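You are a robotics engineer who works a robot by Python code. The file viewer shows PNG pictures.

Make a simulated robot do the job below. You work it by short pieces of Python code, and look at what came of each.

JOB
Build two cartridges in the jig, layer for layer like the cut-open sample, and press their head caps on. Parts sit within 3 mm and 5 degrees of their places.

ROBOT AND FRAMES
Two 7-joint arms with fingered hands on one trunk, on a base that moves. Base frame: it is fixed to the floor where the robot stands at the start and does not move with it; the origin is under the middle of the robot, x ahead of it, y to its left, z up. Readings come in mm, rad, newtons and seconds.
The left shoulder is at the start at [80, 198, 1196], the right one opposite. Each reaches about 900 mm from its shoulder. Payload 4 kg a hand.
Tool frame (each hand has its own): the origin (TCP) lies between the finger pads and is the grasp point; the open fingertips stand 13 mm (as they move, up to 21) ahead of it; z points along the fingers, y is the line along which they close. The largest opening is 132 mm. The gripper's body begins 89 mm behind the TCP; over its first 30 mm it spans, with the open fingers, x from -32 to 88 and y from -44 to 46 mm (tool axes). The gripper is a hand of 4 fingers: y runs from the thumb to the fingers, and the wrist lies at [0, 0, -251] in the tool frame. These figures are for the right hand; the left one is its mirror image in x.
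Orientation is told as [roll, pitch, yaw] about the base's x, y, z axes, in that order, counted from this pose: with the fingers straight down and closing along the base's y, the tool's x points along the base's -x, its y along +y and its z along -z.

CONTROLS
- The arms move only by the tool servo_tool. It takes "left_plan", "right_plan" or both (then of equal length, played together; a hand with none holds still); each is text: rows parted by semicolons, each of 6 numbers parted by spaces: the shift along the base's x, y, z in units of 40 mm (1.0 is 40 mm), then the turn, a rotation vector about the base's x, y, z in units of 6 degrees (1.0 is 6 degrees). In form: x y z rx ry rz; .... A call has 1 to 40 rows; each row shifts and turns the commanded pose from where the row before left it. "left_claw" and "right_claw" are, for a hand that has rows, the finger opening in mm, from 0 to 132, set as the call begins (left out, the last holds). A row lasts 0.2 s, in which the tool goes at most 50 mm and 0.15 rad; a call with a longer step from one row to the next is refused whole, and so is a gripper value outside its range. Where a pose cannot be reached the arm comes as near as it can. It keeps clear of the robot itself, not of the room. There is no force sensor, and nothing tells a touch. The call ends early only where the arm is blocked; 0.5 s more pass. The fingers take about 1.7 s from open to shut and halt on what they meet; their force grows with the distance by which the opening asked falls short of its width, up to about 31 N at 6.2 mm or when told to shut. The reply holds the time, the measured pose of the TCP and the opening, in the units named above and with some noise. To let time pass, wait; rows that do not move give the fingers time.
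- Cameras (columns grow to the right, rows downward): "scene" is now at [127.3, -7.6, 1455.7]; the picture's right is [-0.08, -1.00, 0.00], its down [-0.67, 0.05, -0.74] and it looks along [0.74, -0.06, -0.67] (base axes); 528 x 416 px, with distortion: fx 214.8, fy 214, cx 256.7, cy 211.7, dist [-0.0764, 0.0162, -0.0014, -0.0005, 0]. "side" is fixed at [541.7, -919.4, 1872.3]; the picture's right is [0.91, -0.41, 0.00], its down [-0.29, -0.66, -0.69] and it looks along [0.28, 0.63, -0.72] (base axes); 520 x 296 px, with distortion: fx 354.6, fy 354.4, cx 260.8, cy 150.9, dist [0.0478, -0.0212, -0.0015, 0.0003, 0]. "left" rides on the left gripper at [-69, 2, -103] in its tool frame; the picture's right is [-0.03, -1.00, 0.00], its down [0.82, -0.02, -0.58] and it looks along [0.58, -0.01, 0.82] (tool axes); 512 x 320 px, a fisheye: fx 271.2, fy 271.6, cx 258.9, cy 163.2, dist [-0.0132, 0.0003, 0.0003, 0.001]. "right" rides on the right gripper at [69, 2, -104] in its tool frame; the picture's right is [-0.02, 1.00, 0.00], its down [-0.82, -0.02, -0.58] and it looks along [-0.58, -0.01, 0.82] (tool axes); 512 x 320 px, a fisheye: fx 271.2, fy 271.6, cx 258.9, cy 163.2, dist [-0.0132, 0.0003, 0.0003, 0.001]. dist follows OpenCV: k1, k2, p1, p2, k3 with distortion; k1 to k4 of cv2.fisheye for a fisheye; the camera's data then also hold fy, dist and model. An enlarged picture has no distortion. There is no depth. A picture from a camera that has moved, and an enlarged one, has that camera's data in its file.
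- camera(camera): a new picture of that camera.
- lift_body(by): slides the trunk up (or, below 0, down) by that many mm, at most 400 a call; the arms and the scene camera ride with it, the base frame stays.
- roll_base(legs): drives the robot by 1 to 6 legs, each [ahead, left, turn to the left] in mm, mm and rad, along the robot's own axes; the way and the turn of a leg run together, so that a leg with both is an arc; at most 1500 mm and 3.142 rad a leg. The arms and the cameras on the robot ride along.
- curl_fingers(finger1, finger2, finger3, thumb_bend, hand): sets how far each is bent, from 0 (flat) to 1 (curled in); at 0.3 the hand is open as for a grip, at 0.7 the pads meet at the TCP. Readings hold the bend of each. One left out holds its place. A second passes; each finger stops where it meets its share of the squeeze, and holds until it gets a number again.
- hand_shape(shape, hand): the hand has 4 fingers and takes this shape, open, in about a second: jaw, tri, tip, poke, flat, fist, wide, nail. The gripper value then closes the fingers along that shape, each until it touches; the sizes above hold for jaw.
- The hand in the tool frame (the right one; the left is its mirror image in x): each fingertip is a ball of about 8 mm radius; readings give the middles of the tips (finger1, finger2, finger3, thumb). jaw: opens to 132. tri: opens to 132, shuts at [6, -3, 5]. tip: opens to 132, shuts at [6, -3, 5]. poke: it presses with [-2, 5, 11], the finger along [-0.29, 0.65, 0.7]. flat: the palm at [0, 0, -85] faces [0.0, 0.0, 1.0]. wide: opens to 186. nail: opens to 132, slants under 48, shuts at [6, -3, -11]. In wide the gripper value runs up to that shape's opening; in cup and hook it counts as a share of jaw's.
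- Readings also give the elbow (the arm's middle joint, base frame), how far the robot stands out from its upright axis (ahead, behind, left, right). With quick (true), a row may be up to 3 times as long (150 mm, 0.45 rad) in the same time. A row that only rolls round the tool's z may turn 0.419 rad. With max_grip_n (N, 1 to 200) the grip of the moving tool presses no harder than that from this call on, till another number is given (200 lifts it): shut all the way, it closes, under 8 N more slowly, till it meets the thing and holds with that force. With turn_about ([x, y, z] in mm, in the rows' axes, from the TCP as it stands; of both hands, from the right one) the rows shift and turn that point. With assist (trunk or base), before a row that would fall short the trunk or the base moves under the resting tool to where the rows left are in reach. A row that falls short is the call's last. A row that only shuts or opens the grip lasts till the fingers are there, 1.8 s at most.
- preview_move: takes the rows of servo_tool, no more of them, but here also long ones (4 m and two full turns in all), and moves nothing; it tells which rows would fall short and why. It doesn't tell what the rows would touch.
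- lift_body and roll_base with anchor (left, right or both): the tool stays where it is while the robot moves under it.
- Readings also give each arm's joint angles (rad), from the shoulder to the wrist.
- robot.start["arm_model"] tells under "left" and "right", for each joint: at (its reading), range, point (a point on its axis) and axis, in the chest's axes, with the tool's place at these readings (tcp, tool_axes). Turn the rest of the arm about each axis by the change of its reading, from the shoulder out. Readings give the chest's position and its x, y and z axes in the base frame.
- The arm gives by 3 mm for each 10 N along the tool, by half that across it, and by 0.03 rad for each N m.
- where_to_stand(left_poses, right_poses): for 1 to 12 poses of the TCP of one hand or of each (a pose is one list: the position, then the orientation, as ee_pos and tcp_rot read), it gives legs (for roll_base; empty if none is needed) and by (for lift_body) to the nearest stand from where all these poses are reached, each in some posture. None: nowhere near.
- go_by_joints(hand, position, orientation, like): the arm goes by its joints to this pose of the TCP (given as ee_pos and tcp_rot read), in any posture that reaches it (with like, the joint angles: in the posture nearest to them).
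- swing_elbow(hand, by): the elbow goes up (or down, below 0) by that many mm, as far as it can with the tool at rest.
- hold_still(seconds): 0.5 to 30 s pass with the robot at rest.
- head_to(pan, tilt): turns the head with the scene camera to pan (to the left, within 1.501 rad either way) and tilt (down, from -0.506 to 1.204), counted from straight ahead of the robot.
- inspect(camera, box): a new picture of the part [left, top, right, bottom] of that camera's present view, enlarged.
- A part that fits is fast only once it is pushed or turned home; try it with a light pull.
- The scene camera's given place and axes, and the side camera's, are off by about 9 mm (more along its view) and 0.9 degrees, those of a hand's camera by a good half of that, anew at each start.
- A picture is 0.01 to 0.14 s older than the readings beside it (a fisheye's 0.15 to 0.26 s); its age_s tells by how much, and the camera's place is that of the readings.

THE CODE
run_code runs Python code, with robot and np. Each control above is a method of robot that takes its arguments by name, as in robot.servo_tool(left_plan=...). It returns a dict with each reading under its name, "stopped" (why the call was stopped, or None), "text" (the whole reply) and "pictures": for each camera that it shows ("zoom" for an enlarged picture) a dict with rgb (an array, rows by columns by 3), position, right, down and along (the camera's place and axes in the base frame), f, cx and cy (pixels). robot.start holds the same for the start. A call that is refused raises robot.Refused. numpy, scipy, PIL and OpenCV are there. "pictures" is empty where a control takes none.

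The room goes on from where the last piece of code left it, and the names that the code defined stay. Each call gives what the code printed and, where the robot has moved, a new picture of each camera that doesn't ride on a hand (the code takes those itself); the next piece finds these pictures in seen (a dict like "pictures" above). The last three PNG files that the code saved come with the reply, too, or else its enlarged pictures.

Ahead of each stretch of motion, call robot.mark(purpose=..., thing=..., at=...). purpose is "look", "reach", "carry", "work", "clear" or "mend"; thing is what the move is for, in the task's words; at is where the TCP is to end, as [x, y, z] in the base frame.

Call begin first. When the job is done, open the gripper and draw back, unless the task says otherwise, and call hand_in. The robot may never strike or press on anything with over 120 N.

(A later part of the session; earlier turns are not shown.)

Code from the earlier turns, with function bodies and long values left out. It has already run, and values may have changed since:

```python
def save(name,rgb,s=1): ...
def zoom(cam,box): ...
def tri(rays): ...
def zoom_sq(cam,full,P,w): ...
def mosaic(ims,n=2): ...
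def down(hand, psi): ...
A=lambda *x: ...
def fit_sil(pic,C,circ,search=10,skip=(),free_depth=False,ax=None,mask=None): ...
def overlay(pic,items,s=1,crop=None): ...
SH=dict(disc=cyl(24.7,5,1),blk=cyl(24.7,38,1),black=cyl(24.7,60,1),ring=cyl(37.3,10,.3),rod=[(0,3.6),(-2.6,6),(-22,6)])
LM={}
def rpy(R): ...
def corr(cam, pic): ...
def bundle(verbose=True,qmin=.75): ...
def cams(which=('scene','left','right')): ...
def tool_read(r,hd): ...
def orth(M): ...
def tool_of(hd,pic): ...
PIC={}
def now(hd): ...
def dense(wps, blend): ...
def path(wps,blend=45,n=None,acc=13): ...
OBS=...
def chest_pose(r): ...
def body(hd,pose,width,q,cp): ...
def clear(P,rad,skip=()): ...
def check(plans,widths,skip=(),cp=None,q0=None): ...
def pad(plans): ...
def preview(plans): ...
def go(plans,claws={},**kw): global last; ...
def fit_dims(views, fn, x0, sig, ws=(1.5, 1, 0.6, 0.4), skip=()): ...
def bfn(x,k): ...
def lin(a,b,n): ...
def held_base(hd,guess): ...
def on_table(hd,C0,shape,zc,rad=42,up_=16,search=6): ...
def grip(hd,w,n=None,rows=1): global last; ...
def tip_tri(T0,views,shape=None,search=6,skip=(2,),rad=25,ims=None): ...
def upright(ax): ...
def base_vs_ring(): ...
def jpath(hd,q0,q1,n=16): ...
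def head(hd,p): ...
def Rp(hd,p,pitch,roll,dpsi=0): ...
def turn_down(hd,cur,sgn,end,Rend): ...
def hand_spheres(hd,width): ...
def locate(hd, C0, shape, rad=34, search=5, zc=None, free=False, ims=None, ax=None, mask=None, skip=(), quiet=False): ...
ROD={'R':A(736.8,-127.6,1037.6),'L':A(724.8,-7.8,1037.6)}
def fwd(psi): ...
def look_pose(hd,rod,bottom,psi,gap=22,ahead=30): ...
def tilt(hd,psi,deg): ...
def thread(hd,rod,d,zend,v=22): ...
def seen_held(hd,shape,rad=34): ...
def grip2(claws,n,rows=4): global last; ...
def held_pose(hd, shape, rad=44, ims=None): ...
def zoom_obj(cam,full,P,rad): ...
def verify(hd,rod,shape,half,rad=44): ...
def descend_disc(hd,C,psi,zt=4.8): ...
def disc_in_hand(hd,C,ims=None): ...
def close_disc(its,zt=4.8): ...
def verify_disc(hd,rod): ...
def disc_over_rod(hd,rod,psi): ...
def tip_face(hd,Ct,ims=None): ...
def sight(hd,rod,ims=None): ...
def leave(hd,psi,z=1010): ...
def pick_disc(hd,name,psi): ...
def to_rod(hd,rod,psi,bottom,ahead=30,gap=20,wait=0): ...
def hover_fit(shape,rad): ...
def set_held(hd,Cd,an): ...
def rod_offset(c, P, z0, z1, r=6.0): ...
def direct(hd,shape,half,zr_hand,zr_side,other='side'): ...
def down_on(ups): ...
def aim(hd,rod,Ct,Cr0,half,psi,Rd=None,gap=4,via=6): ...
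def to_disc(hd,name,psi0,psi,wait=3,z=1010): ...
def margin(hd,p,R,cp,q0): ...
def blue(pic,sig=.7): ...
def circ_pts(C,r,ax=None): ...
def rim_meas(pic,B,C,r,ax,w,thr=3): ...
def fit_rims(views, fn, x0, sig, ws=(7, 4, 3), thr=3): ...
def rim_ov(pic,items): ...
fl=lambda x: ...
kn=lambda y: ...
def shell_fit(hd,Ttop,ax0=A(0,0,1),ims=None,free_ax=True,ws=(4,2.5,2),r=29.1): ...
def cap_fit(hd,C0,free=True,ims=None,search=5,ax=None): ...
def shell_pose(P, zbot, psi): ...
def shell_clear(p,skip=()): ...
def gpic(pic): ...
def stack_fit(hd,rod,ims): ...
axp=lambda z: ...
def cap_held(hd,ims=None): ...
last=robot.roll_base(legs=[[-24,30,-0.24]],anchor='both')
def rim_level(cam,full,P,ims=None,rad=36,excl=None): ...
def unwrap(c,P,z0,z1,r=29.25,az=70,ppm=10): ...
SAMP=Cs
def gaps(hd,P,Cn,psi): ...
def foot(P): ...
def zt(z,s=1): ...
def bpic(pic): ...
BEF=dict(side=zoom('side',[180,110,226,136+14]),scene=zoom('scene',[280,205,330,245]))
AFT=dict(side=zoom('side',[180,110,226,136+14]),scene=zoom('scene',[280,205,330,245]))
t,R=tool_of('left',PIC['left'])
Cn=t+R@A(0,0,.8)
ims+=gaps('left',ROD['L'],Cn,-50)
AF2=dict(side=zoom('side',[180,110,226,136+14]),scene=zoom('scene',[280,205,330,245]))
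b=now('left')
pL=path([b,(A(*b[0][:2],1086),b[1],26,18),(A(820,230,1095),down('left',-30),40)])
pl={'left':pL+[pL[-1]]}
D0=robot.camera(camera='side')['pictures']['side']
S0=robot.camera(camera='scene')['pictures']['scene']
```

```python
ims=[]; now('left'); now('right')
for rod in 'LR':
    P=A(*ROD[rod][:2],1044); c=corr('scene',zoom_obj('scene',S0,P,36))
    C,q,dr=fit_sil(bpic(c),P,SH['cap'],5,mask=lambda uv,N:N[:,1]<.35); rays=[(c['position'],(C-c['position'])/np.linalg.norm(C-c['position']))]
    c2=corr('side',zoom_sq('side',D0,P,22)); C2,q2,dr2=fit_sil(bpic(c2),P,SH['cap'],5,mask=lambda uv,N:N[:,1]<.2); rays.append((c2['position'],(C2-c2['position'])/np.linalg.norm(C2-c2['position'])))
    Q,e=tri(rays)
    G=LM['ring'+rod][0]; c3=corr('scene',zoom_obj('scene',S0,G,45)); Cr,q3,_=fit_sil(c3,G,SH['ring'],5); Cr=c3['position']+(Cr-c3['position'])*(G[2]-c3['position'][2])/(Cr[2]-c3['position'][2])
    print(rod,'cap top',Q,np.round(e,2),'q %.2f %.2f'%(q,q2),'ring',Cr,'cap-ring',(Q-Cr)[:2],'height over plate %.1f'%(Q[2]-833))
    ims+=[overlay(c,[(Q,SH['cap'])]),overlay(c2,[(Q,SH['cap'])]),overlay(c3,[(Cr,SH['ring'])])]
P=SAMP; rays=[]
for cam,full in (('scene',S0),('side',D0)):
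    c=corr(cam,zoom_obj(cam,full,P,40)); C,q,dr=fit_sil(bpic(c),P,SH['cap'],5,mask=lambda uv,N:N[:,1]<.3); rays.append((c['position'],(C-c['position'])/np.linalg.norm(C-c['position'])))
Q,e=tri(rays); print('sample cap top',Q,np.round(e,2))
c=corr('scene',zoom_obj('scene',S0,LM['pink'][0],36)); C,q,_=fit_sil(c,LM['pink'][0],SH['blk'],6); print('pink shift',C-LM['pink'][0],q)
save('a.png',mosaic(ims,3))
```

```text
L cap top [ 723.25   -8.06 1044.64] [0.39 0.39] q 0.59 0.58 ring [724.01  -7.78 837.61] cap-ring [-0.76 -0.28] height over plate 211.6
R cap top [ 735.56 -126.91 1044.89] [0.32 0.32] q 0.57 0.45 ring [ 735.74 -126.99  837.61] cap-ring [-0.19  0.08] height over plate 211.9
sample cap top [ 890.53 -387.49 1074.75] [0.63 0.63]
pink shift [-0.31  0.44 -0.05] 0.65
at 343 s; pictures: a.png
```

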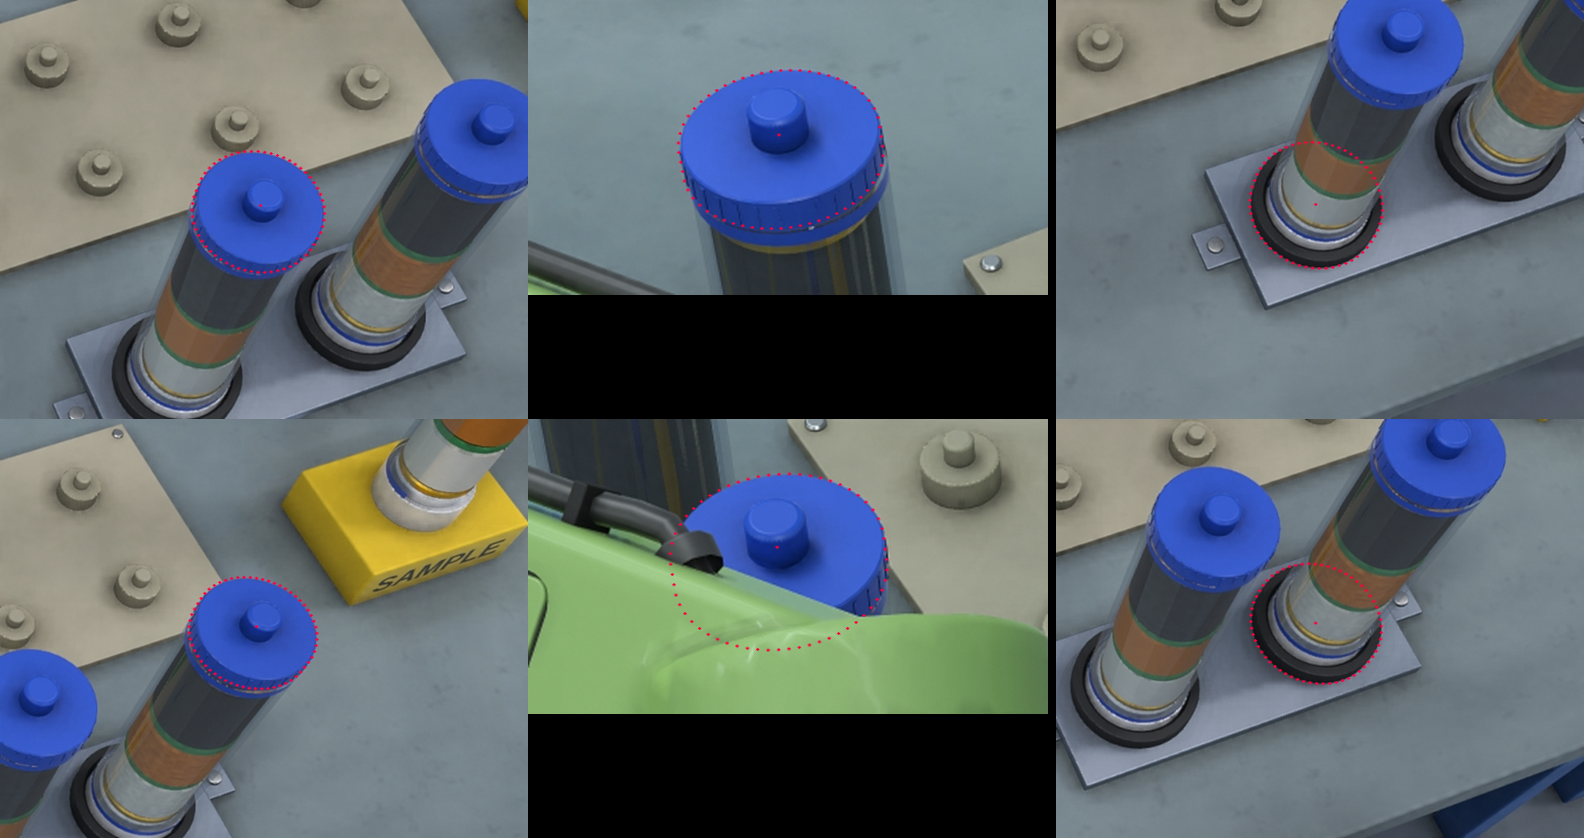

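Request:
hand_in()

```text
Handed in.
```

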